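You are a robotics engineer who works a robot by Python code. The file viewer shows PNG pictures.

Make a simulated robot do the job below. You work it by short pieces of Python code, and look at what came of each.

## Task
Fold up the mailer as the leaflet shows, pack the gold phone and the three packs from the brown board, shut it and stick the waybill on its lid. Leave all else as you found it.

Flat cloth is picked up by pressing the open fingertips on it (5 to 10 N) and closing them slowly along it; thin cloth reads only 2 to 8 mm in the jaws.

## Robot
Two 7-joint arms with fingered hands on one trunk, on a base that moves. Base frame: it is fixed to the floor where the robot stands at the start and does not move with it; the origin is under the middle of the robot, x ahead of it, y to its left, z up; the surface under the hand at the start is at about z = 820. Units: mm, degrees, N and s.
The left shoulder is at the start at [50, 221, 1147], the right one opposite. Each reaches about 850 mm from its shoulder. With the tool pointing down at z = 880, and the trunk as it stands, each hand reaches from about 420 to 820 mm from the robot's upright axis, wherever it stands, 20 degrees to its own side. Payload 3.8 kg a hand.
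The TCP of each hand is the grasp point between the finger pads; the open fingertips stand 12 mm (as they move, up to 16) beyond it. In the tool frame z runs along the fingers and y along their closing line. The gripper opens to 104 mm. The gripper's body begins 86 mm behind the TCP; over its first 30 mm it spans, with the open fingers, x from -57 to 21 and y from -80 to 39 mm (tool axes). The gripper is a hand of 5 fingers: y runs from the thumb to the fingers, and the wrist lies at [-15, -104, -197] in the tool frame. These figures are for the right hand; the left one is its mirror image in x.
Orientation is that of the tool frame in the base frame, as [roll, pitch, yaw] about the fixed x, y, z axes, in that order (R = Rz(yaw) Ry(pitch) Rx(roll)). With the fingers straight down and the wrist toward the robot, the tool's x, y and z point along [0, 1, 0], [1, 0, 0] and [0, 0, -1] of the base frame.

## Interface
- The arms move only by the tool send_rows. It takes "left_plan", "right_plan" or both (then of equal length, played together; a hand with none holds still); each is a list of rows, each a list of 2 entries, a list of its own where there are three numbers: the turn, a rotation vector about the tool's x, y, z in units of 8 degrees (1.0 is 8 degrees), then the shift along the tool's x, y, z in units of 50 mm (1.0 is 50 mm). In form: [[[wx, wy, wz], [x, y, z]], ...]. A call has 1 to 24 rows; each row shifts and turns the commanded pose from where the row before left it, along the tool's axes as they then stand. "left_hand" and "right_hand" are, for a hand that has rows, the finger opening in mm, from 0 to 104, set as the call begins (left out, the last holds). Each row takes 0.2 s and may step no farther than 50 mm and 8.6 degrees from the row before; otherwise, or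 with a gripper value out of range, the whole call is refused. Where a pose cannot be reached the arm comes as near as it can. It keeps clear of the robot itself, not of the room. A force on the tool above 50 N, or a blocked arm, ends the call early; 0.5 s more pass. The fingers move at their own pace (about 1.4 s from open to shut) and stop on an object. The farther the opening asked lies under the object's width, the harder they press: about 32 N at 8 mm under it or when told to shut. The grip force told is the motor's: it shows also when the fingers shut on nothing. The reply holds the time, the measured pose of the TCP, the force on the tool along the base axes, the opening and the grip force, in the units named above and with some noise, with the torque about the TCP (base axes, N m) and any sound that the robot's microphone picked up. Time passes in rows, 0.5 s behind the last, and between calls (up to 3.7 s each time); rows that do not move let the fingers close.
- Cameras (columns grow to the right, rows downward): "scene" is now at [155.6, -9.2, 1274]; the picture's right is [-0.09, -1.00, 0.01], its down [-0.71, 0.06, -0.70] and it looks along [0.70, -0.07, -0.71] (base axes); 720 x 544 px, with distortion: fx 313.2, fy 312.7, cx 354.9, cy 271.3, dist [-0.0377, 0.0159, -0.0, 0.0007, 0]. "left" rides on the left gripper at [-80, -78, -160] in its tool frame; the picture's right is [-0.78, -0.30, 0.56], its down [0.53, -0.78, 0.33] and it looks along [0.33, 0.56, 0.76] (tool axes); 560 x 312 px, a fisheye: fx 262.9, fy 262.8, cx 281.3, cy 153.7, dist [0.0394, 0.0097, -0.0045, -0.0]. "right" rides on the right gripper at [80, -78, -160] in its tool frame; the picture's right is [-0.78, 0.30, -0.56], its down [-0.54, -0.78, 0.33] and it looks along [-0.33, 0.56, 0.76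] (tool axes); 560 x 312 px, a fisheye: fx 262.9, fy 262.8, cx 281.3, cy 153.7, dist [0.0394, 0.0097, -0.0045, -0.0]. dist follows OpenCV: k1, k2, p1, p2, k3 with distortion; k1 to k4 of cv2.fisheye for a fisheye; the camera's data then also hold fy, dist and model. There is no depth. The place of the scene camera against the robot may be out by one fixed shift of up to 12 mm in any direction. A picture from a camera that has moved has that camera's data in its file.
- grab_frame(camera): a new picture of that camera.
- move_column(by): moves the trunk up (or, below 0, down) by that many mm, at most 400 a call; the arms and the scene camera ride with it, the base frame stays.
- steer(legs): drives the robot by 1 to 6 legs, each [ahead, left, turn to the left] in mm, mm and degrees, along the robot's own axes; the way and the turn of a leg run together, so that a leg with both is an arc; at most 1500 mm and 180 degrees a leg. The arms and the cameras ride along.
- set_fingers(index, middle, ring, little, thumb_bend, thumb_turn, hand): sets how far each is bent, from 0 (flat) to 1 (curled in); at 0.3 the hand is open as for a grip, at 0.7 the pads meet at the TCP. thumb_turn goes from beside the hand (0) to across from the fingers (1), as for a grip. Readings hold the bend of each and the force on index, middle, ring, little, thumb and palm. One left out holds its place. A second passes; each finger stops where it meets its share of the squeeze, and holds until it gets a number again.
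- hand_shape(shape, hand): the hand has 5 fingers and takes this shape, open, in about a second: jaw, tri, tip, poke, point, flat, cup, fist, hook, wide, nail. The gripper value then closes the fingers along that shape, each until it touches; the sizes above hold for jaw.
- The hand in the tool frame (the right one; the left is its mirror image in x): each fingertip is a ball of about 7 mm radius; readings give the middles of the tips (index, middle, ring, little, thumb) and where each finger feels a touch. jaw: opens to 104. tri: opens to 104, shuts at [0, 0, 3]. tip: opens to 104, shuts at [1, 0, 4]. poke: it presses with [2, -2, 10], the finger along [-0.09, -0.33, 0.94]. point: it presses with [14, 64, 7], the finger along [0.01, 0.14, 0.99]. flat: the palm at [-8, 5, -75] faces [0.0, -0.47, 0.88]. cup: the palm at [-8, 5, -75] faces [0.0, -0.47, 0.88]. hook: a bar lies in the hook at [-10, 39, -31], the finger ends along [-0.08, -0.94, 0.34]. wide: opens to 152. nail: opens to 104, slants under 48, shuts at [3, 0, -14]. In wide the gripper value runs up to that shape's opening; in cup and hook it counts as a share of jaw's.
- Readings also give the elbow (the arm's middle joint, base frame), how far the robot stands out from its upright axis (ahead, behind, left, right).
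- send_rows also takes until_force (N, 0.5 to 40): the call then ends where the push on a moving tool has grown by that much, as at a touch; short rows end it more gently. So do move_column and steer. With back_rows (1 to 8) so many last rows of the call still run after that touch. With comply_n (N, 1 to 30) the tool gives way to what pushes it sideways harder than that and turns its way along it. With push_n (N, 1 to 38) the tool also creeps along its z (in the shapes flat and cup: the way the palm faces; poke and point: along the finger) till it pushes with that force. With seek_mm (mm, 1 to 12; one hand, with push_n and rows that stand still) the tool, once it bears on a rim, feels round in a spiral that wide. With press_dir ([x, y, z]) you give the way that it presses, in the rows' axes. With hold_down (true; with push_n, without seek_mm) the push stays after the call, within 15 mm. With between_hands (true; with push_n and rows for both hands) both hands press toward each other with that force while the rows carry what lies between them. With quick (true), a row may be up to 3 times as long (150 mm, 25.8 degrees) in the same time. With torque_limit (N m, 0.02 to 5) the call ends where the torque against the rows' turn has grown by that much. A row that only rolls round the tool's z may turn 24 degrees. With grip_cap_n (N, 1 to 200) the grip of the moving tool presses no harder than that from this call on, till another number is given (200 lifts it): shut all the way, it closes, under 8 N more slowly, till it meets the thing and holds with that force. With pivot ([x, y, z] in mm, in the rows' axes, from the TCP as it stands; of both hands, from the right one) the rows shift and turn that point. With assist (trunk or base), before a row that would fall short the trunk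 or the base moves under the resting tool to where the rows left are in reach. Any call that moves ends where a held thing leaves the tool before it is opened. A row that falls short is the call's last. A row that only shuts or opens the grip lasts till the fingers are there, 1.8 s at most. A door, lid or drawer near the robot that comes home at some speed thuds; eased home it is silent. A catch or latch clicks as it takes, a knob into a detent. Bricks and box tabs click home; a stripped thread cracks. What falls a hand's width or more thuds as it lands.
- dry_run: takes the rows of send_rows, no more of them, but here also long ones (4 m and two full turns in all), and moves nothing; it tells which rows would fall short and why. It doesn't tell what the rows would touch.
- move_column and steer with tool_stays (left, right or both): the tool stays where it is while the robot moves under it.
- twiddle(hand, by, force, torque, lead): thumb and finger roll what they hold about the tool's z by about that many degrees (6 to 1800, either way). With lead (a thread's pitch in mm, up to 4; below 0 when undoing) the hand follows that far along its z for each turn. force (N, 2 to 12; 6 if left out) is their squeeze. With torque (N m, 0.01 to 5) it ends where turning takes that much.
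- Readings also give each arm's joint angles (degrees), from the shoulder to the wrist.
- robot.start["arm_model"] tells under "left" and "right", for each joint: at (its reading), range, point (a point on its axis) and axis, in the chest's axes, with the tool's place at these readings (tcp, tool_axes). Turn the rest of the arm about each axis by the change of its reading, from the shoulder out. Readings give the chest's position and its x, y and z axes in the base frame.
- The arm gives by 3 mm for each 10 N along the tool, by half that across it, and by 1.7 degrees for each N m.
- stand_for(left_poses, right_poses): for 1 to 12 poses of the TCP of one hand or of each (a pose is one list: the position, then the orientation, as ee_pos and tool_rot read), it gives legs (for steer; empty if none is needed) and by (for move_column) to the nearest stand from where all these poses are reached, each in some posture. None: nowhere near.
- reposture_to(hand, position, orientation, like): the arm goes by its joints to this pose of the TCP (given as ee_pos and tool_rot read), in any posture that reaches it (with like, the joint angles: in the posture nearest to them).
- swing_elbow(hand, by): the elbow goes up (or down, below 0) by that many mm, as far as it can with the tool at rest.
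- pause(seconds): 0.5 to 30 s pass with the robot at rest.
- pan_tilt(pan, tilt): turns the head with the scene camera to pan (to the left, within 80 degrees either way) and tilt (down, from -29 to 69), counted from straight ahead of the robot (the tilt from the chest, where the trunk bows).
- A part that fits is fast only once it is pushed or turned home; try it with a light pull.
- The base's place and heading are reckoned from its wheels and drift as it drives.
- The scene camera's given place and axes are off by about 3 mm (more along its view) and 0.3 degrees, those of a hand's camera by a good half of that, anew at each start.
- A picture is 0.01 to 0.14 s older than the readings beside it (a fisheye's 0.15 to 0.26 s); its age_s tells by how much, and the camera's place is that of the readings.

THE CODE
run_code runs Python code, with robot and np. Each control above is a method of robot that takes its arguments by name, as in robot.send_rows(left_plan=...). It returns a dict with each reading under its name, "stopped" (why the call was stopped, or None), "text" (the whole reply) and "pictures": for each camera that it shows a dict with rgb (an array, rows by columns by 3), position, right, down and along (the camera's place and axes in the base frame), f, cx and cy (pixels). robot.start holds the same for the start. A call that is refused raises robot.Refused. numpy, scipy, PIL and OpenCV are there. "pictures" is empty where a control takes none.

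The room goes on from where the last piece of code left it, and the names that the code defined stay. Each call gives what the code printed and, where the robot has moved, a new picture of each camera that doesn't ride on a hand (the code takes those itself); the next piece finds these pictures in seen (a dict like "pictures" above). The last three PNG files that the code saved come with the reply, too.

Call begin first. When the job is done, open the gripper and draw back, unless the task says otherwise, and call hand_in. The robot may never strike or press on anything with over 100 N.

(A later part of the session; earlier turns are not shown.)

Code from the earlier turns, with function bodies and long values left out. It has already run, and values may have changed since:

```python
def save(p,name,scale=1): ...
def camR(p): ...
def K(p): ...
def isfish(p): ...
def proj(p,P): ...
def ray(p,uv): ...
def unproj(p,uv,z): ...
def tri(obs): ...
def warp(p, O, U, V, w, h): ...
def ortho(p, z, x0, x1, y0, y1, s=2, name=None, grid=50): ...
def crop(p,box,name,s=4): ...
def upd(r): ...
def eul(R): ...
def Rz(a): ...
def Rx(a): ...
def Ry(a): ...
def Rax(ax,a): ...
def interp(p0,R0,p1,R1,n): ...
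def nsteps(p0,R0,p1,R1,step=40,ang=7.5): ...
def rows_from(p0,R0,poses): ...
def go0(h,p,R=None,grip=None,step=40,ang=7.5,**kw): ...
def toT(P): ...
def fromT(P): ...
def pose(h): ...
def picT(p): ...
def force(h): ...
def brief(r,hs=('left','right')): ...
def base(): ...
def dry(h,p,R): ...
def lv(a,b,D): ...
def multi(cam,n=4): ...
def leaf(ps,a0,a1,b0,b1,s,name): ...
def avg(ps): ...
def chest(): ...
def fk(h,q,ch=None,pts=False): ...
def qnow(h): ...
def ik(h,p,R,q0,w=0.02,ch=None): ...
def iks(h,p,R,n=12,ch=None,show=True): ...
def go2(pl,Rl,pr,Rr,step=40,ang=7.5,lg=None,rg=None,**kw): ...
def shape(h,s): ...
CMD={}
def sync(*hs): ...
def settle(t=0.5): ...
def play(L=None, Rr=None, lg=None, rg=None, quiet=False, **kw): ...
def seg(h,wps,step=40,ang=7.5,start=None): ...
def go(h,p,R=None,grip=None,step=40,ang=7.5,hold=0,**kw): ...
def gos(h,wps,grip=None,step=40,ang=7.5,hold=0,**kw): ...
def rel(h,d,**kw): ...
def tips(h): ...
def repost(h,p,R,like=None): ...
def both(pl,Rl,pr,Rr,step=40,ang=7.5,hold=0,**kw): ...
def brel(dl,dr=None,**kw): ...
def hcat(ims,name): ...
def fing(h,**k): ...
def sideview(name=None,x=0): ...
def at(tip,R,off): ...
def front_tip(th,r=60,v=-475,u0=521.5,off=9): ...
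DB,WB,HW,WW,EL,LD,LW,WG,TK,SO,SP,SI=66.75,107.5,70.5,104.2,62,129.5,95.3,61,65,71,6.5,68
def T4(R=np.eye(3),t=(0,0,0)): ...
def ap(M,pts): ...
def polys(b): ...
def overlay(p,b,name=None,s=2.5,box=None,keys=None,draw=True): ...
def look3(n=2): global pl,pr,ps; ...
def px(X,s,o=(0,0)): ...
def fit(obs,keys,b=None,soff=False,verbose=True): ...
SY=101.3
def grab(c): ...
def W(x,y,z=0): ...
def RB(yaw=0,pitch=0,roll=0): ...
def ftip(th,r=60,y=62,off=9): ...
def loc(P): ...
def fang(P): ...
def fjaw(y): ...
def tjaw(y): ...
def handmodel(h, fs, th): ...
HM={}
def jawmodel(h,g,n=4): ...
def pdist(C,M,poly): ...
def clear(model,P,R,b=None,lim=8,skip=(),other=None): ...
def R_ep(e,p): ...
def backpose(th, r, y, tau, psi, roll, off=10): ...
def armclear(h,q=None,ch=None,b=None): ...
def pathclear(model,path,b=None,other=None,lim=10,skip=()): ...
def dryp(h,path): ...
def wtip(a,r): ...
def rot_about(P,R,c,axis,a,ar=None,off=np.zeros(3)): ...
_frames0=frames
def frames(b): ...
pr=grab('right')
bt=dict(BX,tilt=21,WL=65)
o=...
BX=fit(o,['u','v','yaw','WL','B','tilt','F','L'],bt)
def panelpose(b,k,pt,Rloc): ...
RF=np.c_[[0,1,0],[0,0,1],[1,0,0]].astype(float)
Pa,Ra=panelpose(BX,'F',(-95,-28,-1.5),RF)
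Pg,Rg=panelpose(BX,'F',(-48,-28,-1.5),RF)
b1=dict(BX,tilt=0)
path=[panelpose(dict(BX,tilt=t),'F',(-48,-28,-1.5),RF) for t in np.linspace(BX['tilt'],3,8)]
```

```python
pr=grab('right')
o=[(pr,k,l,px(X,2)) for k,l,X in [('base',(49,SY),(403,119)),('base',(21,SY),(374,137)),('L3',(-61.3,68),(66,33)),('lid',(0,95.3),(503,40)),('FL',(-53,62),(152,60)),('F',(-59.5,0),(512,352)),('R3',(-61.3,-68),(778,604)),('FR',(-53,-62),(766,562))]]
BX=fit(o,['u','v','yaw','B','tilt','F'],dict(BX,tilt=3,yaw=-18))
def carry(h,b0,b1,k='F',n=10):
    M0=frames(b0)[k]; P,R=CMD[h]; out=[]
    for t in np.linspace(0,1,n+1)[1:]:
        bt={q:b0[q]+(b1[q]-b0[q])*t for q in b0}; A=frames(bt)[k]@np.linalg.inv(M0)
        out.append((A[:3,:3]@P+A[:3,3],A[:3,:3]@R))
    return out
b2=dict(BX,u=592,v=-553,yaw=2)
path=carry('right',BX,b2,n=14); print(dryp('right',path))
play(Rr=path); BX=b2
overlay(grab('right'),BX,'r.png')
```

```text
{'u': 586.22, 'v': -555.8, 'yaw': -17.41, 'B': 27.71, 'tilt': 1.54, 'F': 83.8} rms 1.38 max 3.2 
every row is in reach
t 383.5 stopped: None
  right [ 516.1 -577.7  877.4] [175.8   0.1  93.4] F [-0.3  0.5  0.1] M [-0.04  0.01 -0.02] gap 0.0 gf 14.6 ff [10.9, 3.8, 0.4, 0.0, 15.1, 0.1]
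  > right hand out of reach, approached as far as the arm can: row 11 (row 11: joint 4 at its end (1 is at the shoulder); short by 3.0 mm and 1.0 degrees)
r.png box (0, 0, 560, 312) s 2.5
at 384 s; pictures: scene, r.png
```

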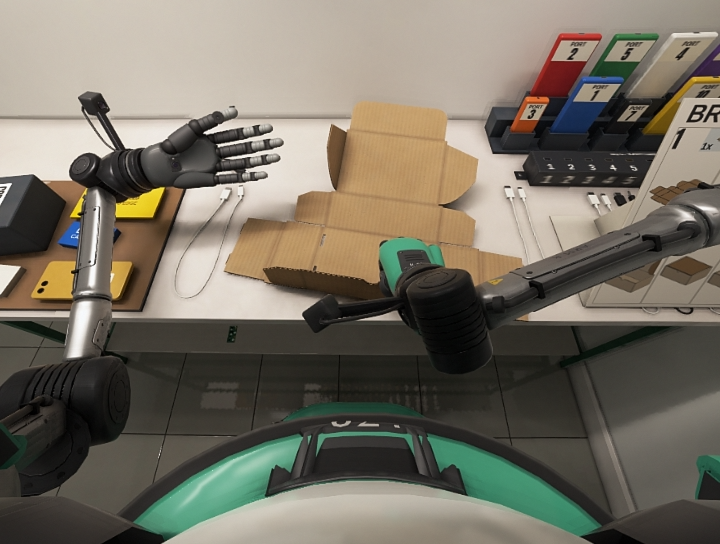

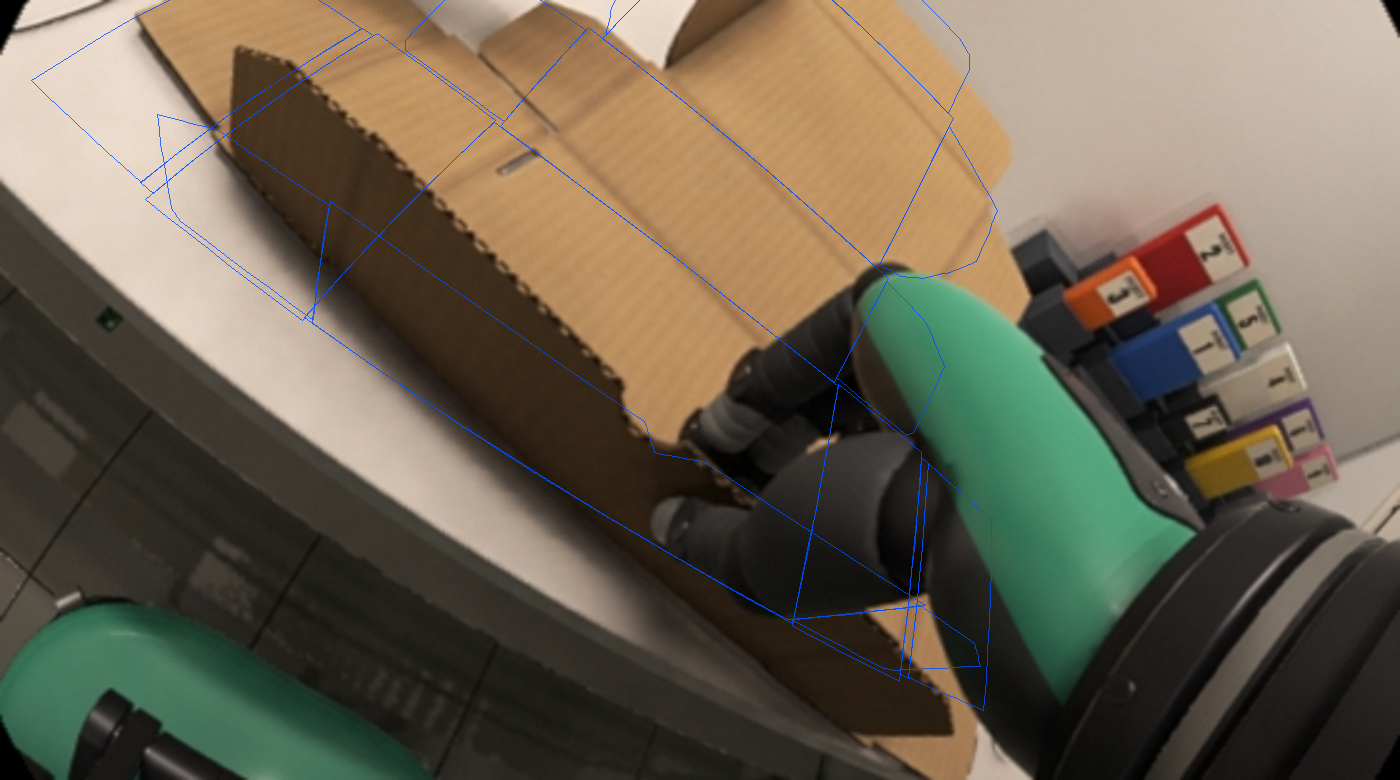

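```python
P,R=CMD['right']
P2=P+np.array([6,0,0]); R2=Rz(11)@Rax([0,1,0],12)@R
path=seg('right',[(P+[3,0,0],Rax([0,1,0],12)@R),(P2,R2)],ang=2); print(dryp('right',path))
play(Rr=path); print(qnow('right'))
pr=grab('right'); ps=grab('scene'); overlay(pr,BX,'r.png'); overlay(ps,BX,'s.png',box='auto')
```

```text
every row is in reach
t 386.4 stopped: None
  right [ 524.1 -577.5  877.1] [-172.4   -0.3  104.8] F [-0.4 -0.1  0.6] M [ 0.01 -0.04  0.  ] gap 0.0 gf 14.3 ff [9.4, 4.8, 1.3, 0.0, 15.7, 0.1]
[  91.6   43.8 -107.2  139.4   42.4  -77.2   89.6]
r.png box (0, 0, 560, 312) s 2.5
s.png box (191, 69, 549, 326) s 3.631
at 386 s; pictures: scene, r.png, s.png
```

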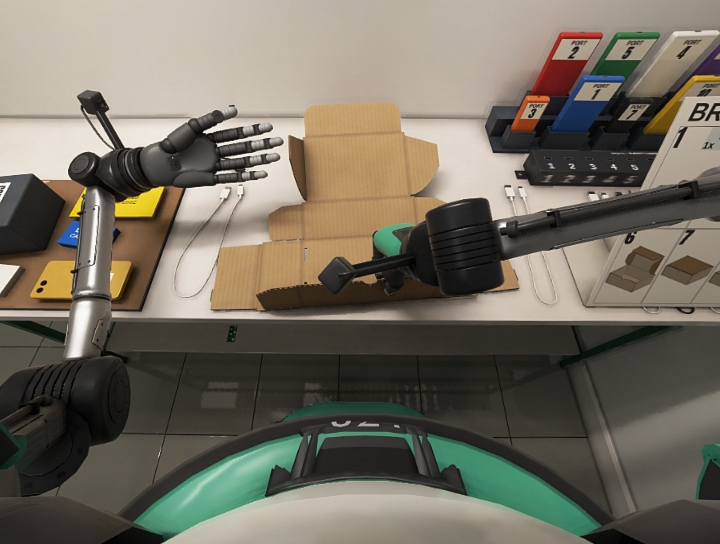

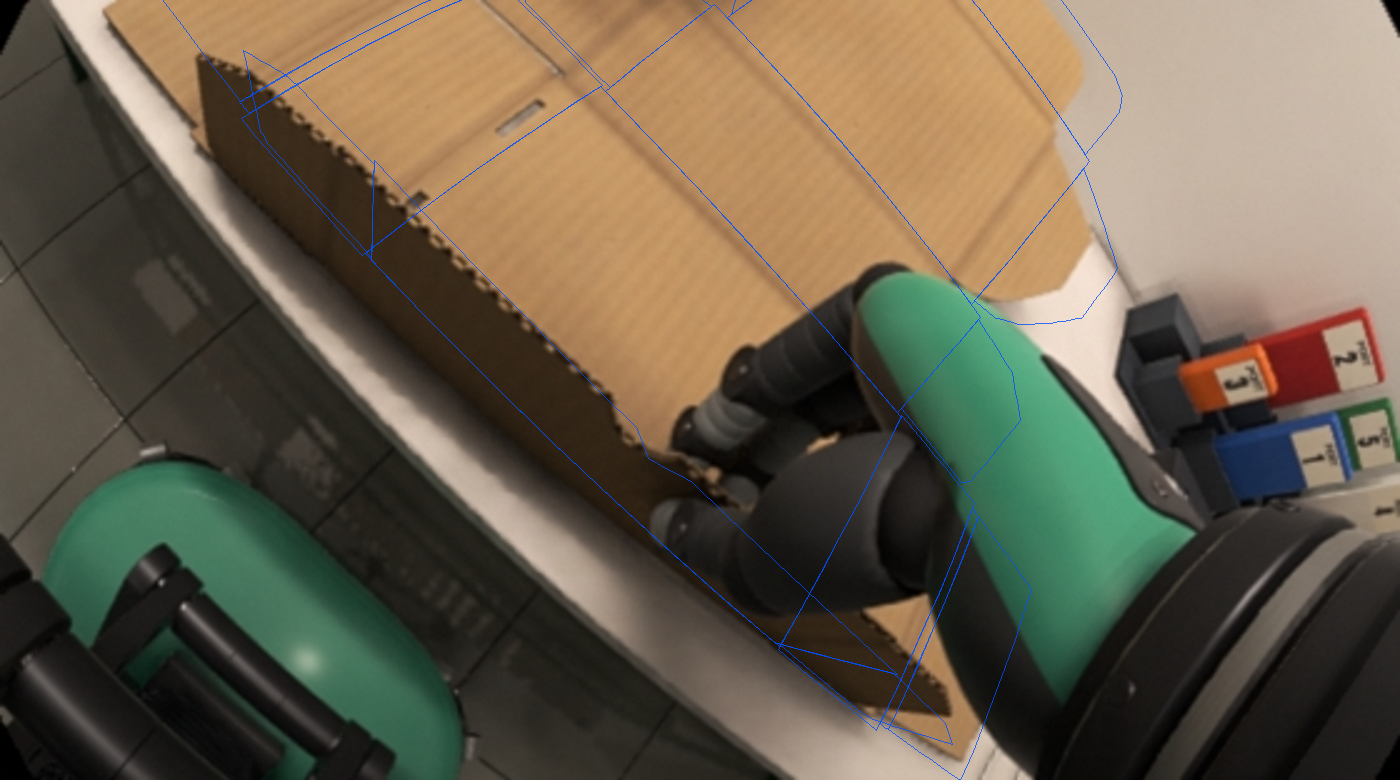

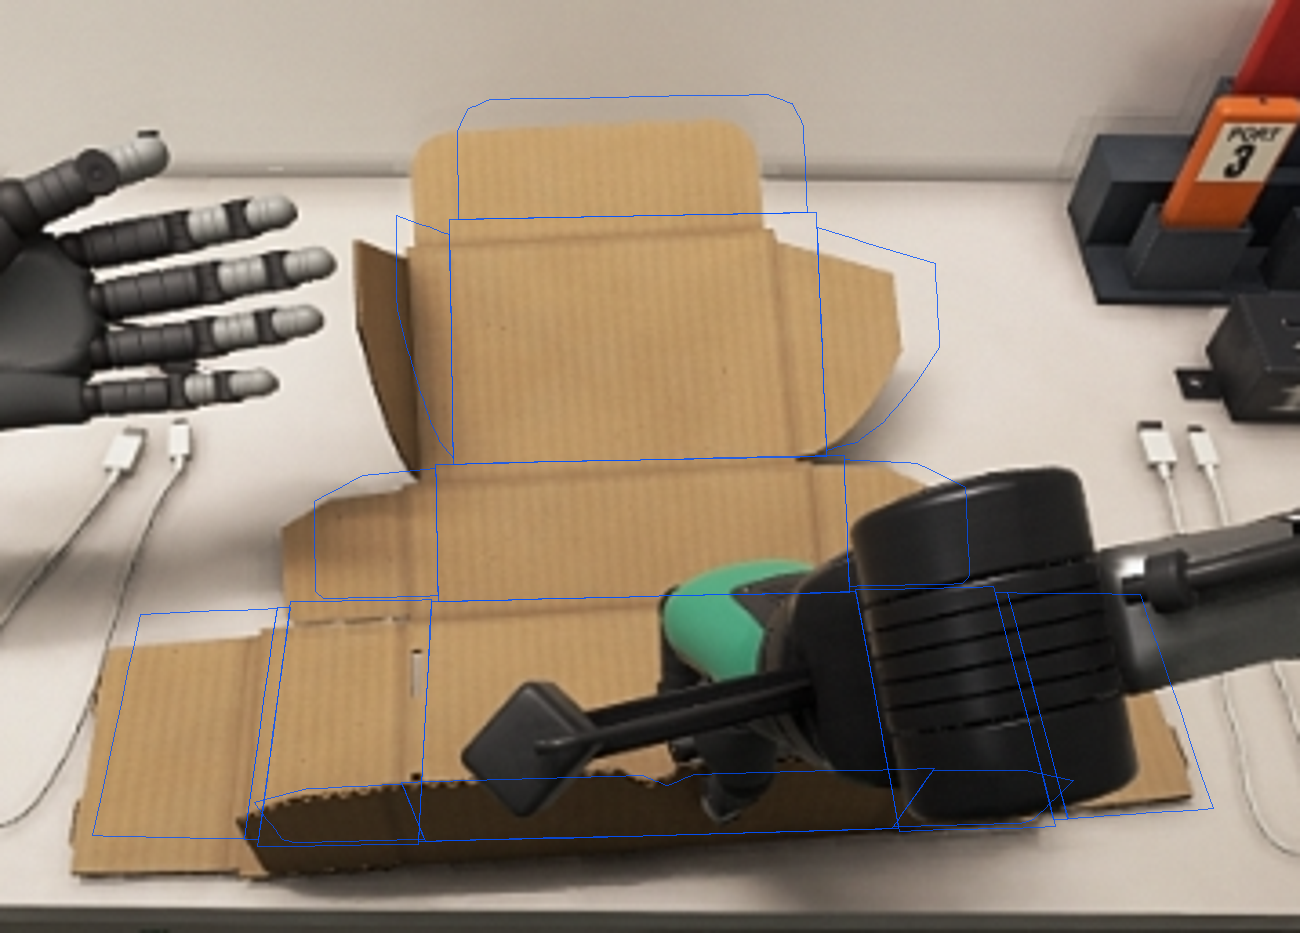

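```python
o=[(ps,k,l,px(X,3.631,(191,69))) for k,l,X in [('base',(49,SY),(418,650)),('base',(21,SY),(416,697)),('L3',(61.3,68),(108,648)),('L3',(-61.3,68),(73,874)),('R3',(-61.3,-68),(1191,796)),('lid',(129.5,95.3),(406,246)),('lid',(129.5,-95.3),(773,230)),('WL',(101,61),(355,240)),('WR',(101,-61),(892,272)),('WR',(56,-61),(901,350)),('BL',(53,62),(282,528))]]
o+=[(pr,k,l,px(X,2.5)) for k,l,X in [('base',(49,SY),(542,103)),('base',(21,SY),(500,133)),('L3',(-61.3,68),(105,20)),('FL',(-53,62),(198,55)),('FR',(-53,-62),(950,714)),('lid',(129.5,-95.3),(1054,122)),('WR',(101,-61),(1092,240)),('WR',(56,-61),(1061,289))]]
BX=fit(o,['u','v','yaw','B','tilt','F','WL','lid'],dict(BX))
KEY=[(0,135,150,18,12,0,-90),(0,135,140,16,12,0,-17),(0,135,60,14,12,0,-17),(21,130,55,13,12,5,10),(45,125,55,8,5,25,10),(65,125,55,0,-2,42,10),(84,125,55,-6,-6,58,10)]
KP=[backpose(*k) for k in KEY]
q=qnow('left'); OR=(jawmodel('right',0),*pose('right'))
for k,(P,R) in zip(KEY,KP):
    q,e,m=ik('left',P,R,q,w=0.002)
    print(k[0],q.round(0),round(e,1),clear(HM['left']['flat'],P,R,dict(BX,B=max(k[0],BX['B'])),lim=12,other=OR),armclear('left',q))
```

```text
{'u': 584.83, 'v': -542.69, 'yaw': 5.14, 'B': 26.2, 'tilt': 1.06, 'F': 90.57, 'WL': 73.98, 'lid': -3.19} rms 1.34 max 4.7 
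0 [ 30.  31.  -4.  76. 112. -78. 102.] 0.0 {} {'leaflet': 675, 'table': 108, 'elbow': [367.0, -162.0, 965.0]}
0 [ 29.  26.  -5.  65. 112. -80.  89.] 0.0 {'table': ('mtip', 8)} {'leaflet': 666, 'table': 46, 'elbow': [367.0, -186.0, 951.0]}
0 [ 29.  20. -10.  69. 110. -71.  90.] 0.0 {'table': ('mtip', 8), 'B': ('l1', 10), 'lid': ('l1', -2), 'BL': ('l0', 11), 'WL': ('l1', -2)} {'leaflet': 636, 'table': 37, 'elbow': [369.0, -214.0, 938.0]}
21 [ 25.  19.  -7.  76. 110. -71.  88.] 0.0 {'B': ('l1', 9), 'lid': ('r1', -8), 'BL': ('l1', 11), 'WL': ('l1', -9)} {'leaflet': 636, 'table': 47, 'elbow': [353.0, -217.0, 929.0]}
45 [ 23.  21.  -7.  79. 117. -80.  69.] 0.0 {'lid': ('m1', -7), 'WL': ('l1', -8)} {'leaflet': 647, 'table': 58, 'elbow': [346.0, -208.0, 929.0]}
65 [ 27.  27. -13.  77. 127. -89.  50.] 0.0 {'B': ('l1', 12), 'lid': ('r1', -8), 'WL': ('l2', -7)} {'leaflet': 664, 'table': 66, 'elbow': [357.0, -186.0, 945.0]}
84 [ 27.  32. -19.  81. 131. -93.  36.] 0.0 {'lid': ('r2', -8), 'WL': ('l2', -6)} {'leaflet': 660, 'table': 82, 'elbow': [354.0, -162.0, 958.0]}
at 386 s; pictures: none, as the robot has not moved
```

```python
KEY=[(0,145,175,18,12,20,-100),(0,145,150,15,12,20,-24),(0,145,58,12,12,20,-24),(22,138,55,12,10,18,10),(45,128,55,7,5,33,10),(65,125,55,0,-2,50,10),(84,125,55,-6,-6,66,10)]
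KP=[backpose(*k) for k in KEY]
q=qnow('left')
for k,(P,R) in zip(KEY,KP):
    q,e,m=ik('left',P,R,q,w=0.002)
    print(k[0],q.round(0),round(e,1),clear(HM['left']['flat'],P,R,dict(BX,B=max(k[0],BX['B'])),lim=12,other=OR),armclear('left',q))
settle(); sync('left')
pth=seg('left',KP[:3],step=15); print(pathclear(HM['left']['flat'],pth,BX,OR), dryp('left',seg('left',KP)))
```

```text
0 [ 26.  26.   7.  77. 109. -84.  82.] 0.0 {} {'leaflet': 672, 'table': 96, 'elbow': [355.0, -181.0, 947.0]}
0 [ 27.  23.   1.  63. 112. -84.  67.] 0.0 {'packs': ('wristtip', 5)} {'leaflet': 656, 'table': 23, 'elbow': [360.0, -197.0, 941.0]}
0 [ 27.  17.  -6.  66. 113. -76.  65.] 0.0 {'table': ('l0', 10), 'packs': ('wristtip', 0)} {'leaflet': 621, 'table': 10, 'elbow': [365.0, -230.0, 930.0]}
22 [ 26.  18.  -7.  72. 112. -75.  72.] 0.0 {'B': ('l1', 9), 'lid': ('l1', -7), 'BL': ('l0', 11), 'WL': ('l1', -7)} {'leaflet': 630, 'table': 34, 'elbow': [359.0, -222.0, 930.0]}
45 [ 24.  21.  -7.  77. 119. -82.  59.] 0.0 {'B': ('l1', 8), 'lid': ('r1', -8), 'BL': ('l1', 9), 'WL': ('l1', -8)} {'leaflet': 645, 'table': 49, 'elbow': [347.0, -209.0, 930.0]}
65 [ 27.  28. -14.  77. 127. -89.  42.] 0.0 {'B': ('l1', 8), 'lid': ('rtip', -8), 'BL': ('l1', 10), 'WL': ('l2', -8)} {'leaflet': 663, 'table': 66, 'elbow': [357.0, -181.0, 947.0]}
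84 [ 28.  33. -20.  82. 130. -92.  28.] 0.0 {'B': ('l2', 10), 'lid': ('rtip', -8), 'WL': ('l2', -5)} {'leaflet': 659, 'table': 86, 'elbow': [353.0, -158.0, 960.0]}
{'packs': (17, 'wristtip', -5)} every row is in reach
at 387 s; pictures: scene
```

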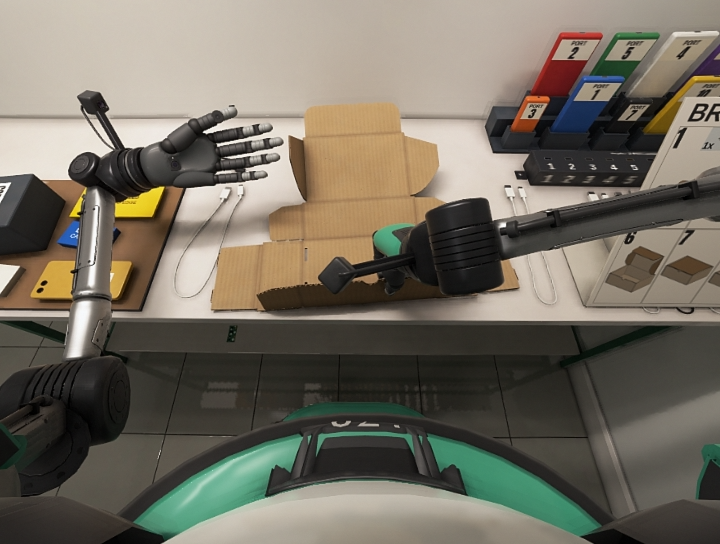

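```python
KEY=[(0,150,178,22,6,15,-100),(0,150,150,20,6,15,-22),(0,150,62,18,6,15,-22),(22,140,58,15,6,16,10),(45,128,55,7,5,33,10),(65,125,55,0,-2,50,10),(84,125,55,-6,-6,66,10)]
KP=[backpose(*k) for k in KEY]
q=qnow('left')
for k,(P,R) in zip(KEY[:4],KP):
    q,e,m=ik('left',P,R,q,w=0.002)
    print(k[0],q.round(0),round(e,1),clear(HM['left']['flat'],P,R,dict(BX,B=max(k[0],BX['B'])),lim=12,other=OR),armclear('left',q))
pth=seg('left',KP[:3],step=15); pc=pathclear(HM['left']['flat'],pth,BX,OR); dr=dryp('left',seg('left',KP)); print(pc,dr)
if 'every' in dr and all(v[-1]>-1 for v in pc.values()):
    gos('left',KP[:2],step=15); gos('left',KP[2:3],step=8); print(tips('left')[:4]); gos('left',KP[3:4],step=5)
    overlay(grab('scene'),BX,'s.png',box='auto')
```

```text
0 [ 35.  29.   0.  70. 107. -88.  87.] 0.0 {} {'leaflet': 673, 'table': 104, 'elbow': [387.0, -169.0, 974.0]}
0 [ 34.  25.  -5.  60. 108. -86.  74.] 0.0 {} {'leaflet': 662, 'table': 58, 'elbow': [387.0, -187.0, 963.0]}
0 [ 34.  20. -12.  64. 109. -77.  75.] 0.0 {'lid': ('l2', 9), 'WL': ('l2', 10)} {'leaflet': 634, 'table': 49, 'elbow': [391.0, -214.0, 952.0]}
22 [ 30.  21. -10.  70. 111. -77.  76.] 0.0 {'lid': ('r1', -6), 'WL': ('l1', -6)} {'leaflet': 639, 'table': 56, 'elbow': [375.0, -211.0, 943.0]}
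{'lid': (19, 'l2', 9), 'WL': (19, 'l2', 10)} every row is in reach
t 390.1 stopped: None
  left [ 765.  -339.1  941.6] [ -59.3   15.2 -168.5] F [-0.9  0.1  0.1] M [-0.    0.01 -0.01] gap 96.0 gf 0.0 ff [0.0, 0.1, 0.0, 0.0, 0.0, 0.1]
t 393.4 stopped: None
  left [ 772.2 -425.1  939.6] [ -57.7   15.  -168.6] F [ 0.9 -0.  -0.6] M [ 0.02 -0.02  0.01] gap 96.0 gf 0.0 ff [0.1, 0.1, 0.0, 0.1, 0.1, 0.1]
[[ 813.64 -448.2   852.02]
 [ 794.78 -461.82  840.27]
 [ 770.7  -456.85  838.93]
 [ 743.43 -439.18  844.91]]
t 395.1 stopped: None
  left [ 752.5 -423.6  960.9] [ -54.2   16.1 -168.7] F [ 1.1  1.2 -1. ] M [ 0.03 -0.09  0.01] gap 96.0 gf 0.1 ff [0.0, 0.0, 0.0, 1.0, 0.0, 0.0]
s.png box (184, 75, 543, 336) s 3.621
at 395 s; pictures: scene, s.png
```

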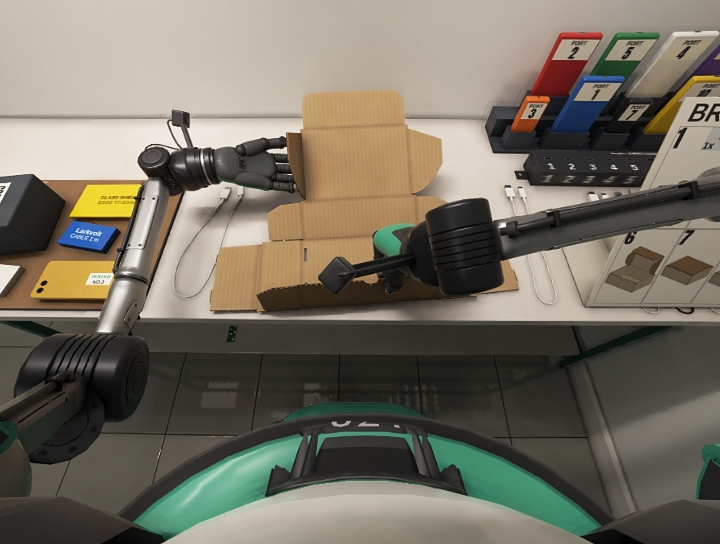

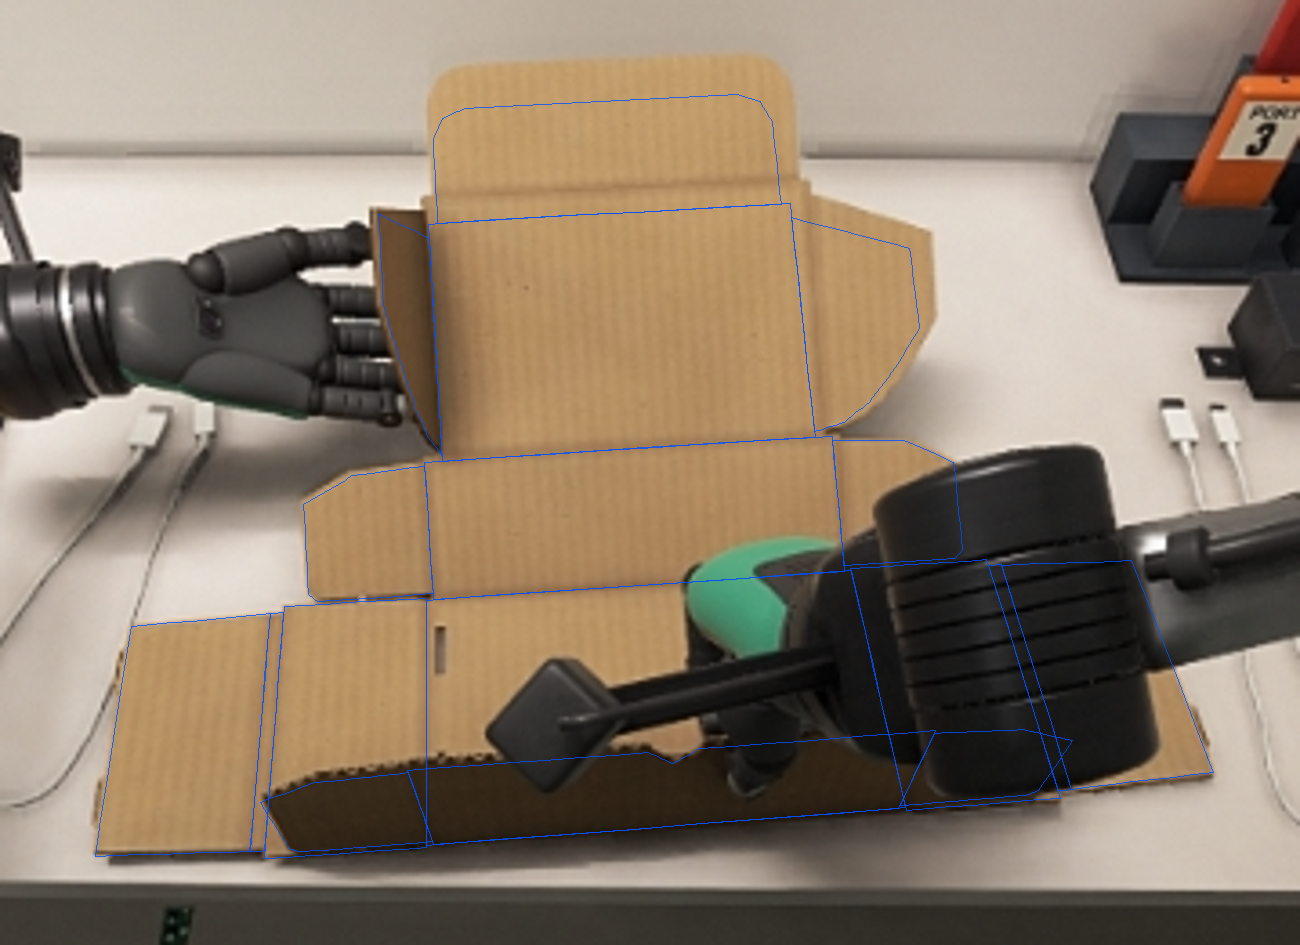

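```python
rel('left',[2,0,-7],step=4,quiet=True)
rel('right',[0,0,0],grip=36,grip_cap_n=200,hold=4,quiet=True)
P,R=CMD['right']; BX['tilt']=0
pth=seg('right',[(P-45*R[:,2]+[2,0,0],R),(P+[25,0,80],Rz(25)@R),(W(-10,-30,120),RB(90)),(W(-10,-30,30),RB(90))],step=25)
print(pathclear(jawmodel('right',36),pth,BX,(HM['left']['flat'],*pose('left'))),dryp('right',pth))
```

```text
{} every row is in reach
at 398 s; pictures: scene
```

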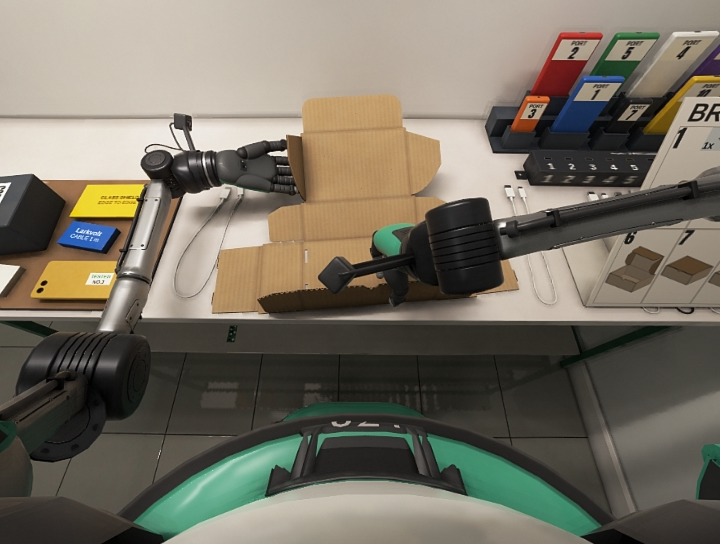

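```python
play(Rr=pth[:-4]); print(armclear('right'),qnow('right'))
play(Rr=pth[-4:],rg=80); go('right',W(-10,-30,16),RB(90),step=7,hold=2)
r=rel('right',[0,0,0],push_n=25,hold=8,hold_down=True)
OR=(jawmodel('right',80),*pose('right'))
for B in(80,85,90): print(B,clear(*OR,dict(BX,B=B,lid=12),lim=30,skip=('table','base')))
for i in(3,4,5):
    r=gos('left',[KP[i]],step=8); print(loc(tips('left')[1]))
    if r['stopped']: break
overlay(grab('scene'),dict(BX,B=62,lid=12),'s.png',box='auto')
```

```text
t 401.6 stopped: None
  right [ 579.4 -573.7  943.2] [ 180.     0.1 -174.4] F [-0.5 -0.3 -0.7] M [-0.01 -0.   -0.03] gap 37.2 gf 0.1 ff [0.1, 0.0, 0.0, 0.1, 0.0, 0.0]
{'leaflet': 138, 'table': 271, 'elbow': [446.0, -962.0, 1171.0]} [ 92.9  51.4 -94.  117.1 106.9 -53.9 -37.4]
t 402.9 stopped: None
  right [ 579.2 -573.3  851.7] [-179.9    0.  -174.5] F [-0.4 -0.4  0.6] M [0.   0.   0.05] gap 76.7 gf 0.0 ff [0.0, 0.0, 0.0, 0.0, 0.0, 0.1]
t 403.8 stopped: None
  right [ 578.5 -572.2  839.1] [-179.9    0.1 -174.5] F [0.  0.2 0.6] M [0.03 0.   0.01] gap 76.7 gf 0.0 ff [0.1, 0.0, 0.0, 0.0, 0.0, 0.0]
t 406.1 stopped: None
  right [ 581.5 -571.6  833.3] [ 179.2    0.6 -174.5] F [-1.3 -4.8 25.6] M [ 0.19 -0.06 -0.01] gap 78.5 gf 0.0 ff [0.0, 15.8, 0.0, 0.0, 10.0, 0.1]
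80 {'B': ('ltip', 26), 'lid': ('wrist0', 29), 'WR': ('wrist0', 25), 'R': ('ttip', 24)}
85 {'B': ('ltip', 24), 'lid': ('wrist0', 14), 'T': ('wrist0', 17), 'WR': ('wrist0', 9), 'R': ('ttip', 24)}
90 {'B': ('l0', 20), 'lid': ('wrist0', -1), 'T': ('wrist0', 3), 'WR': ('wrist0', -7), 'R': ('ttip', 24)}
t 407.6 stopped: None
  left [ 751.7 -426.9  960.8] [ -54.3   16.2 -168.8] F [ 0.6 -0.2  0.3] M [ 0.01 -0.01  0.  ] gap 96.0 gf 0.1 ff [0.0, 0.0, 0.0, 0.5, 0.0, 0.0]
[197.69  55.99  41.78]
t 409.9 stopped: None
  left [ 694.4 -417.6  984.9] [ -44.7   33.8 -169.2] F [ 2.1  0.5 -1. ] M [ 0.05 -0.16  0.02] gap 96.0 gf 0.1 ff [0.1, 0.1, 0.0, 2.2, 0.1, 0.0]
[165.87  57.09  82.87]
t 411.5 stopped: None
  left [ 648.1 -413.3  994.6] [ -43.1   50.7 -177.7] F [ 2.5 -1.9 -0.8] M [-0.08 -0.2   0.06] gap 96.0 gf 0.0 ff [0.0, 0.0, 0.0, 2.7, 0.0, 0.0]
[131.    55.95 108.65]
s.png box (186, 42, 542, 337) s 3.39
at 412 s; pictures: scene, s.png
```

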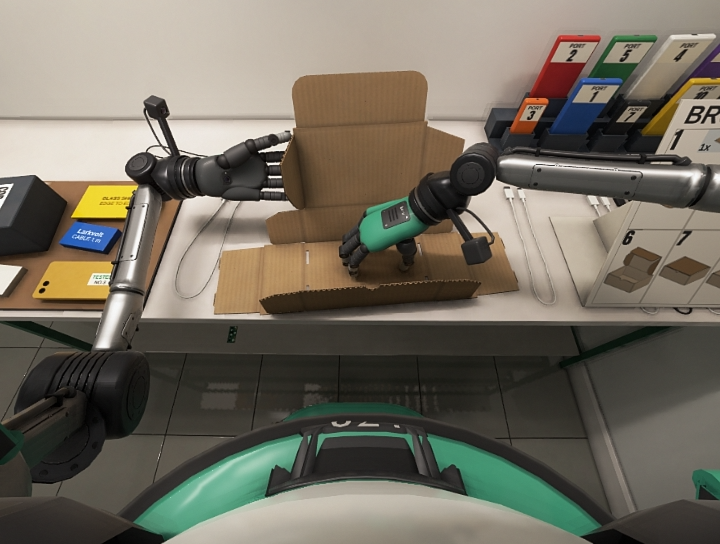

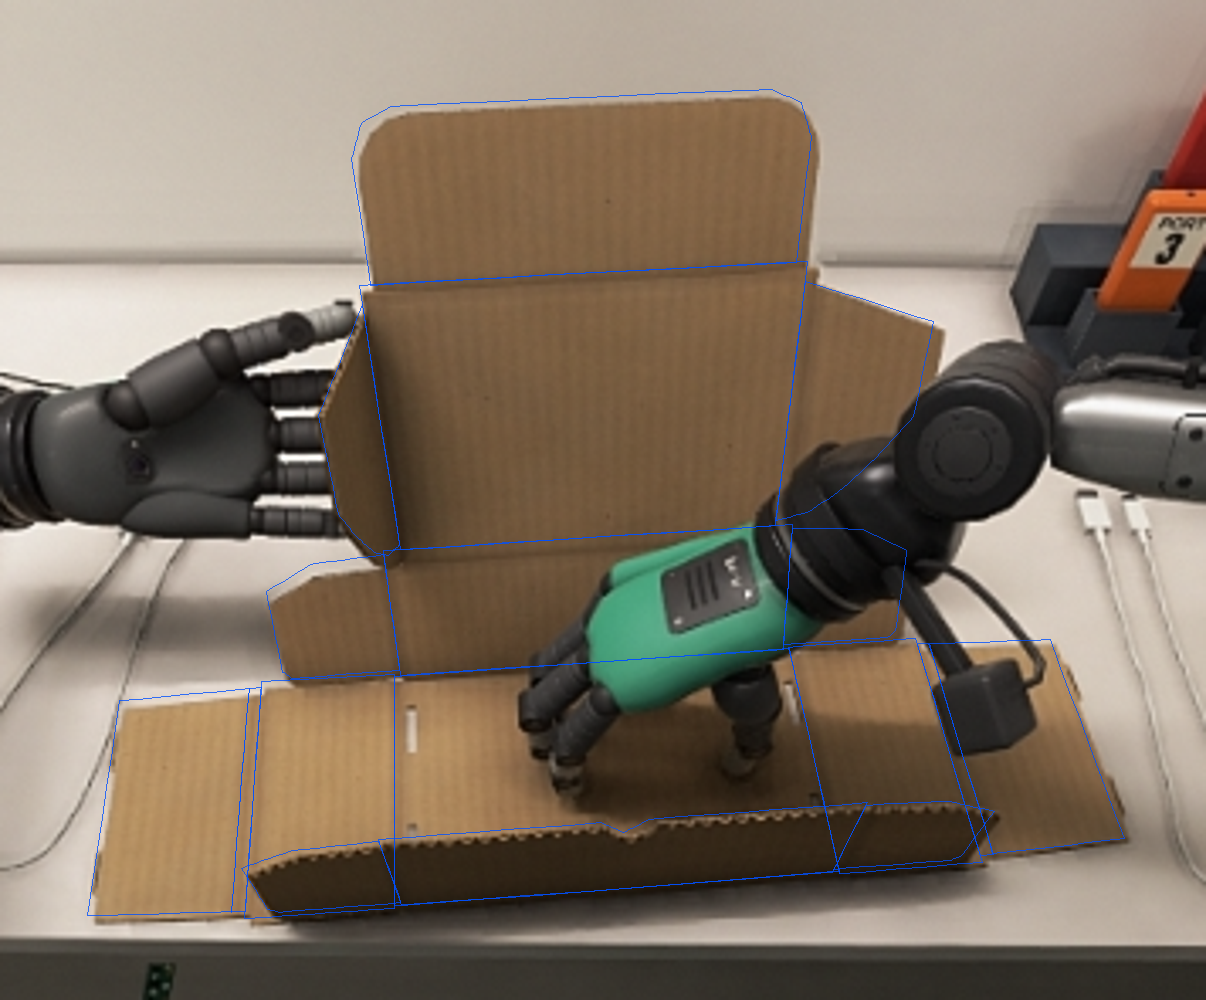

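```python
r=gos('left',[KP[6]],step=8); print(loc(tips('left')[1]))
r=gos('left',[KP[5],backpose(47,128,55,7,5,35,10)],step=10); print(loc(tips('left')[1]))
BX.update(u=583.5,v=-544.5,B=45,lid=-2)
K2=[(47,128,55,7,5,35,10),(65,125,55,0,-2,50,10),(84,120,55,-6,-6,68,10),(105,115,55,-10,-10,88,10),(120,115,55,-12,-14,102,10),(135,115,55,-12,-18,115,10)]
KP2=[backpose(*k) for k in K2]
Ph,Rh=W(0,-214,10),RB(25); OR=(jawmodel('right',60),Ph,Rh)
q=qnow('left')
for k,(P,R) in zip(K2,KP2):
    q,e,m=ik('left',P,R,q,w=0.002); b=dict(BX,B=k[0]-4,lid=12)
    print(k[0],q.round(0),round(e,1),clear(HM['left']['flat'],P,R,b,lim=12,other=OR),armclear('left',q),clear(*OR,b,lim=20,skip=('table','R','R2','R3')))
print(dryp('left',seg('left',KP2)))
```

```text
t 413.2 stopped: None
  left [ 601.9 -408.7  992.2] [-47.6  65.9 171.2] F [ 3.   0.2 -1.1] M [ 0.   -0.17  0.06] gap 96.0 gf 0.1 ff [0.1, 0.0, 0.0, 2.0, 0.1, 0.0]
[ 91.42  57.29 122.16]
t 416.3 stopped: None
  left [ 687.3 -418.9  987.8] [ -44.    35.1 -168.5] F [ 0.8  0.3 -1. ] M [ 0.06 -0.05  0.02] gap 96.0 gf 0.0 ff [0.0, 0.1, 0.0, 0.8, 0.0, 0.0]
[160.88  56.1   87.32]
47 [ 22.  18.  -4.  79. 115. -83.  59.] 0.0 {'B': ('l1', 12), 'lid': ('r1', -8), 'WL': ('l1', -9)} {'leaflet': 636, 'table': 53, 'elbow': [341.0, -219.0, 926.0]} {}
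65 [ 26.  27. -13.  77. 125. -89.  43.] 0.0 {'B': ('l1', 10), 'lid': ('rtip', -6), 'WL': ('l2', -8)} {'leaflet': 661, 'table': 67, 'elbow': [353.0, -185.0, 947.0]} {}
84 [ 27.  34. -20.  82. 129. -92.  25.] 0.0 {'B': ('l1', 6), 'lid': ('rtip', -5), 'BL': ('l1', 8), 'WL': ('l2', -5)} {'leaflet': 657, 'table': 83, 'elbow': [349.0, -157.0, 962.0]} {}
105 [ 23.  41. -22.  93. 125. -90.  10.] 0.0 {'B': ('l2', 3), 'lid': ('rtip', -5), 'BL': ('l2', 5), 'WL': ('ltip', -7)} {'leaflet': 647, 'table': 107, 'elbow': [328.0, -128.0, 973.0]} {'BR': ('i0', 18)}
120 [ 18.  47. -21. 104. 120. -84.   2.] 0.0 {'B': ('l2', 6), 'lid': ('rtip', -4), 'BL': ('l2', 8), 'WL': ('ltip', -6)} {'leaflet': 637, 'table': 127, 'elbow': [304.0, -105.0, 986.0]} {'BR': ('i0', 12)}
135 [  9.  54. -19. 115. 114. -73.  -6.] 0.0 {'B': ('ltip', 9), 'lid': ('rtip', -4), 'BL': ('ltip', 11), 'WL': ('ltip', -4)} {'leaflet': 630, 'table': 135, 'elbow': [270.0, -79.0, 1006.0]} {'BR': ('i1', 12)}
every row is in reach
at 416 s; pictures: scene
```

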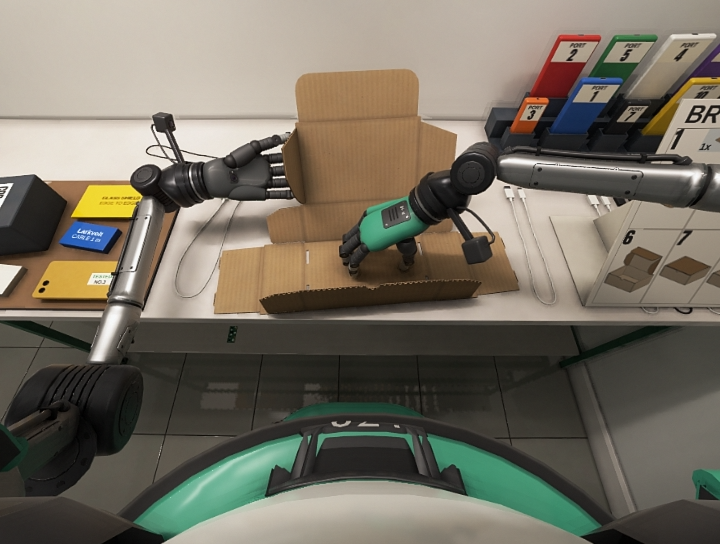

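```python
gos('left',[backpose(38,130,55,9,5,28,10)],step=8)
sync('right'); rel('right',[0,0,100],step=25,quiet=True); settle(); sync('right')
pth=seg('right',[(Ph+[0,0,95],Rh),(Ph+[0,0,20],Rh)],step=25)
print(pathclear(jawmodel('right',70),pth,BX),dryp('right',pth))
play(Rr=pth,rg=60); print(armclear('right'))
go('right',Ph+[0,0,5],Rh,step=7,hold=1)
r=rel('right',[0,0,0],push_n=28,hold=8,hold_down=True); print([loc(t) for t in tips('right')])
overlay(grab('scene'),dict(BX,B=40,lid=0),'s.png',box='auto')
```

```text
t 417.3 stopped: None
  left [ 707.3 -423.2  980.8] [ -47.1   28.5 -169.2] F [-0.1 -1.1 -0.1] M [ 0.02 -0.02  0.02] gap 96.0 gf 0.0 ff [0.0, 0.0, 0.1, 0.0, 0.1, 0.0]
{} every row is in reach
t 422.7 stopped: None
  right [ 603.1 -755.6  853.2] [179.9  -0.1 120. ] F [ 0.1 -0.4 -0.2] M [-0.01 -0.03 -0.01] gap 59.6 gf 0.1 ff [0.1, 0.0, 0.1, 0.1, 0.0, 0.0]
{'leaflet': 89, 'table': 180, 'elbow': [299.0, -1040.0, 1160.0]}
t 423.6 stopped: None
  right [ 603.2 -754.3  838.2] [179.9  -0.1 120. ] F [ 1.  -0.2 -1.3] M [0.02 0.01 0.03] gap 59.6 gf 0.2 ff [0.0, 0.0, 0.0, 0.0, 0.1, 0.0]
t 425.9 stopped: None
  right [ 606.  -753.9  834.4] [179.9   0.2 120.2] F [-2.1 -4.3 26.9] M [-0.03  0.24  0.01] gap 61.5 gf 0.1 ff [7.6, 4.1, 0.0, 0.0, 15.2, 0.1]
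[array([  35.56, -188.24,    8.64]), array([  42.46, -204.88,    8.51]), array([  50.11, -220.06,   11.87]), array([  57.14, -231.85,   23.62]), array([ -31.27, -227.33,    8.53])]
s.png box (186, 52, 544, 337) s 3.509
at 426 s; pictures: scene, s.png
```

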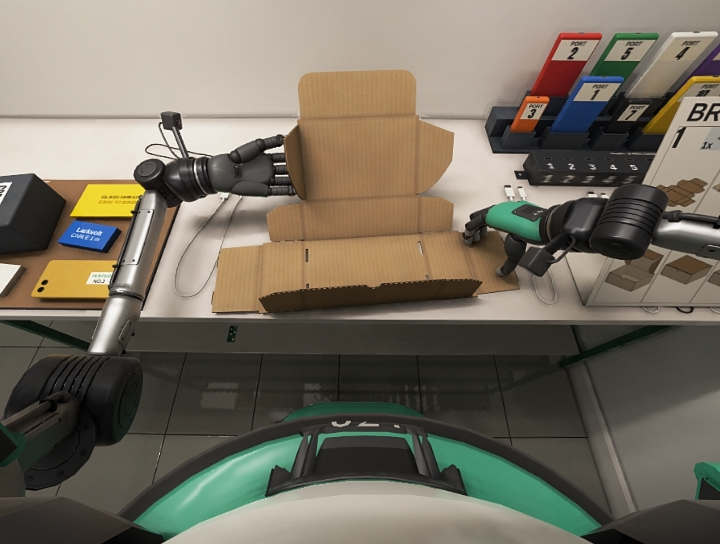

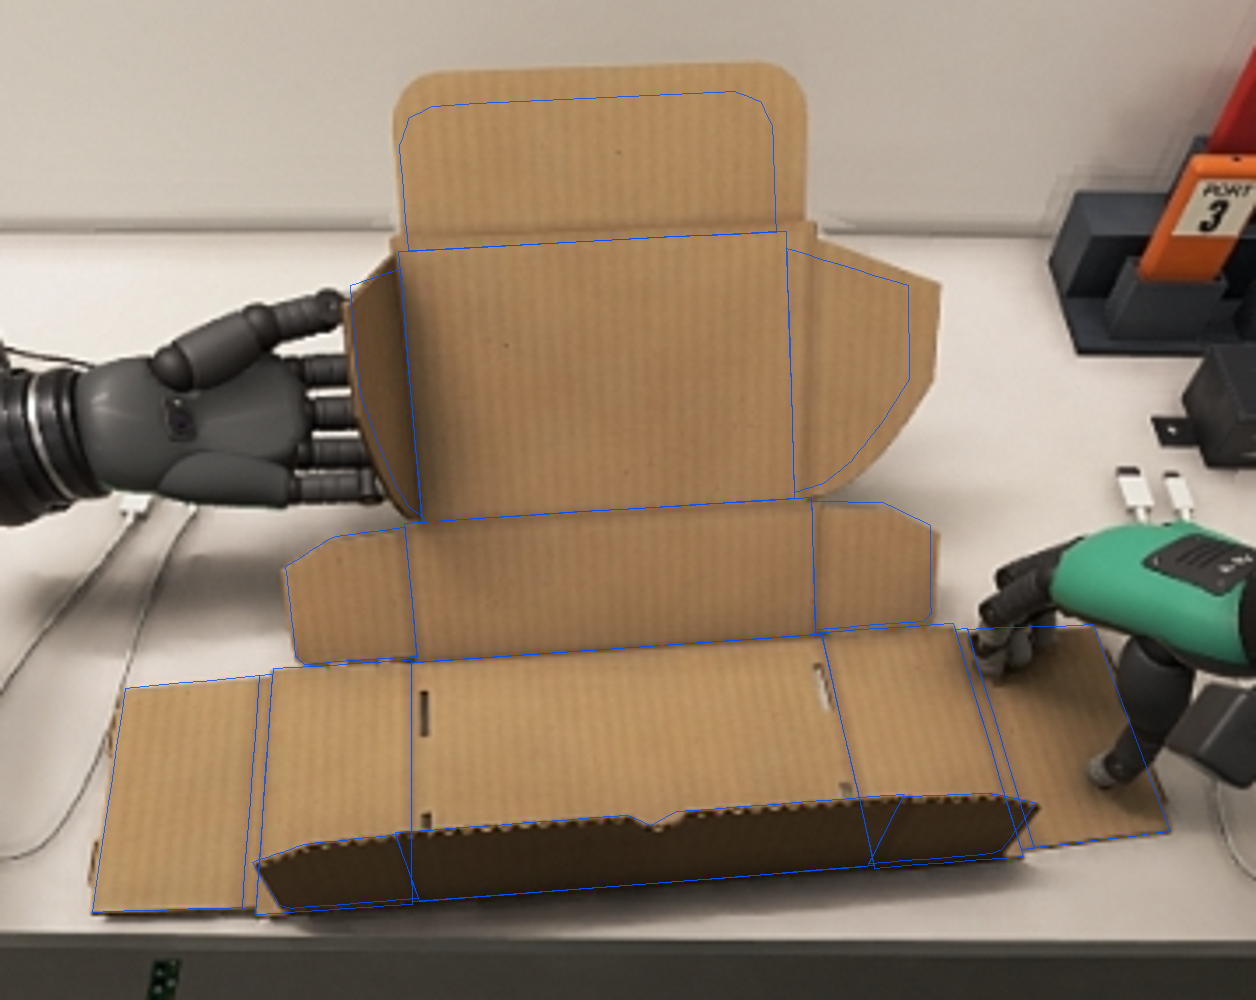

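```python
K2=[(47,128,55,7,5,35,10),(65,122,55,0,-2,50,10),(84,114,55,-6,-6,66,10),(102,108,55,-10,-10,82,10),(115,106,55,-12,-14,94,10),(128,106,55,-12,-18,106,10)]
KP2=[backpose(*k) for k in K2]
for i in range(5):
    r=gos('left',[KP2[i]],step=7); print([loc(t).round(0) for t in tips('left')[1:4]])
    if r['stopped']: break
overlay(grab('scene'),dict(BX,B=113,lid=6),'s.png',box='auto')
```

```text
t 427.2 stopped: None
  left [ 685.5 -420.3  987.7] [ -44.2   35.4 -168.6] F [ 0.8  0.7 -0.5] M [ 0.06 -0.06  0.01] gap 96.0 gf 0.2 ff [0.0, 0.0, 0.0, 0.8, 0.0, 0.0]
[array([161.,  57.,  87.]), array([140.,  65.,  76.]), array([117.,  86.,  68.])]
t 429.2 stopped: None
  left [ 641.6 -416.1  993.8] [ -42.8   50.7 -177.6] F [ 0.5 -0.7  0.4] M [ 0.   -0.04  0.01] gap 96.0 gf 0.1 ff [0.0, 0.0, 0.1, 1.0, 0.1, 0.0]
[array([126.,  55., 108.]), array([111.,  66.,  92.]), array([93., 90., 79.])]
t 431.3 stopped: None
  left [ 598.1 -412.9  983.6] [-48.2  65.8 170.8] F [ 2.4 -0.2 -1.5] M [-0.01 -0.19  0.1 ] gap 96.0 gf 0.1 ff [0.0, 0.1, 0.0, 2.3, 0.0, 0.0]
[array([ 89.,  56., 113.]), array([80., 68., 94.]), array([70., 94., 78.])]
t 433.2 stopped: None
  left [ 557.7 -411.7  963.6] [-83.8  77.7 131.6] F [ 2.  -1.   0.1] M [-0.08 -0.27  0.07] gap 96.0 gf 0.1 ff [0.0, 0.0, 0.1, 2.6, 0.1, 0.0]
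[array([ 53.,  57., 107.]), array([51., 71., 87.]), array([ 46., 100.,  71.])]
t 434.7 stopped: None
  left [ 531.4 -413.8  948.8] [-137.9   75.6   76.9] F [ 2.6 -1.2  0.8] M [-0.07 -0.22 -0.04] gap 96.0 gf 0.1 ff [0.1, 0.1, 0.3, 2.0, 0.0, 0.0]
[array([ 30.,  57., 101.]), array([32., 72., 82.]), array([ 34., 101.,  68.])]
s.png box (187, 169, 543, 337) s 3.652
at 435 s; pictures: scene, s.png
```

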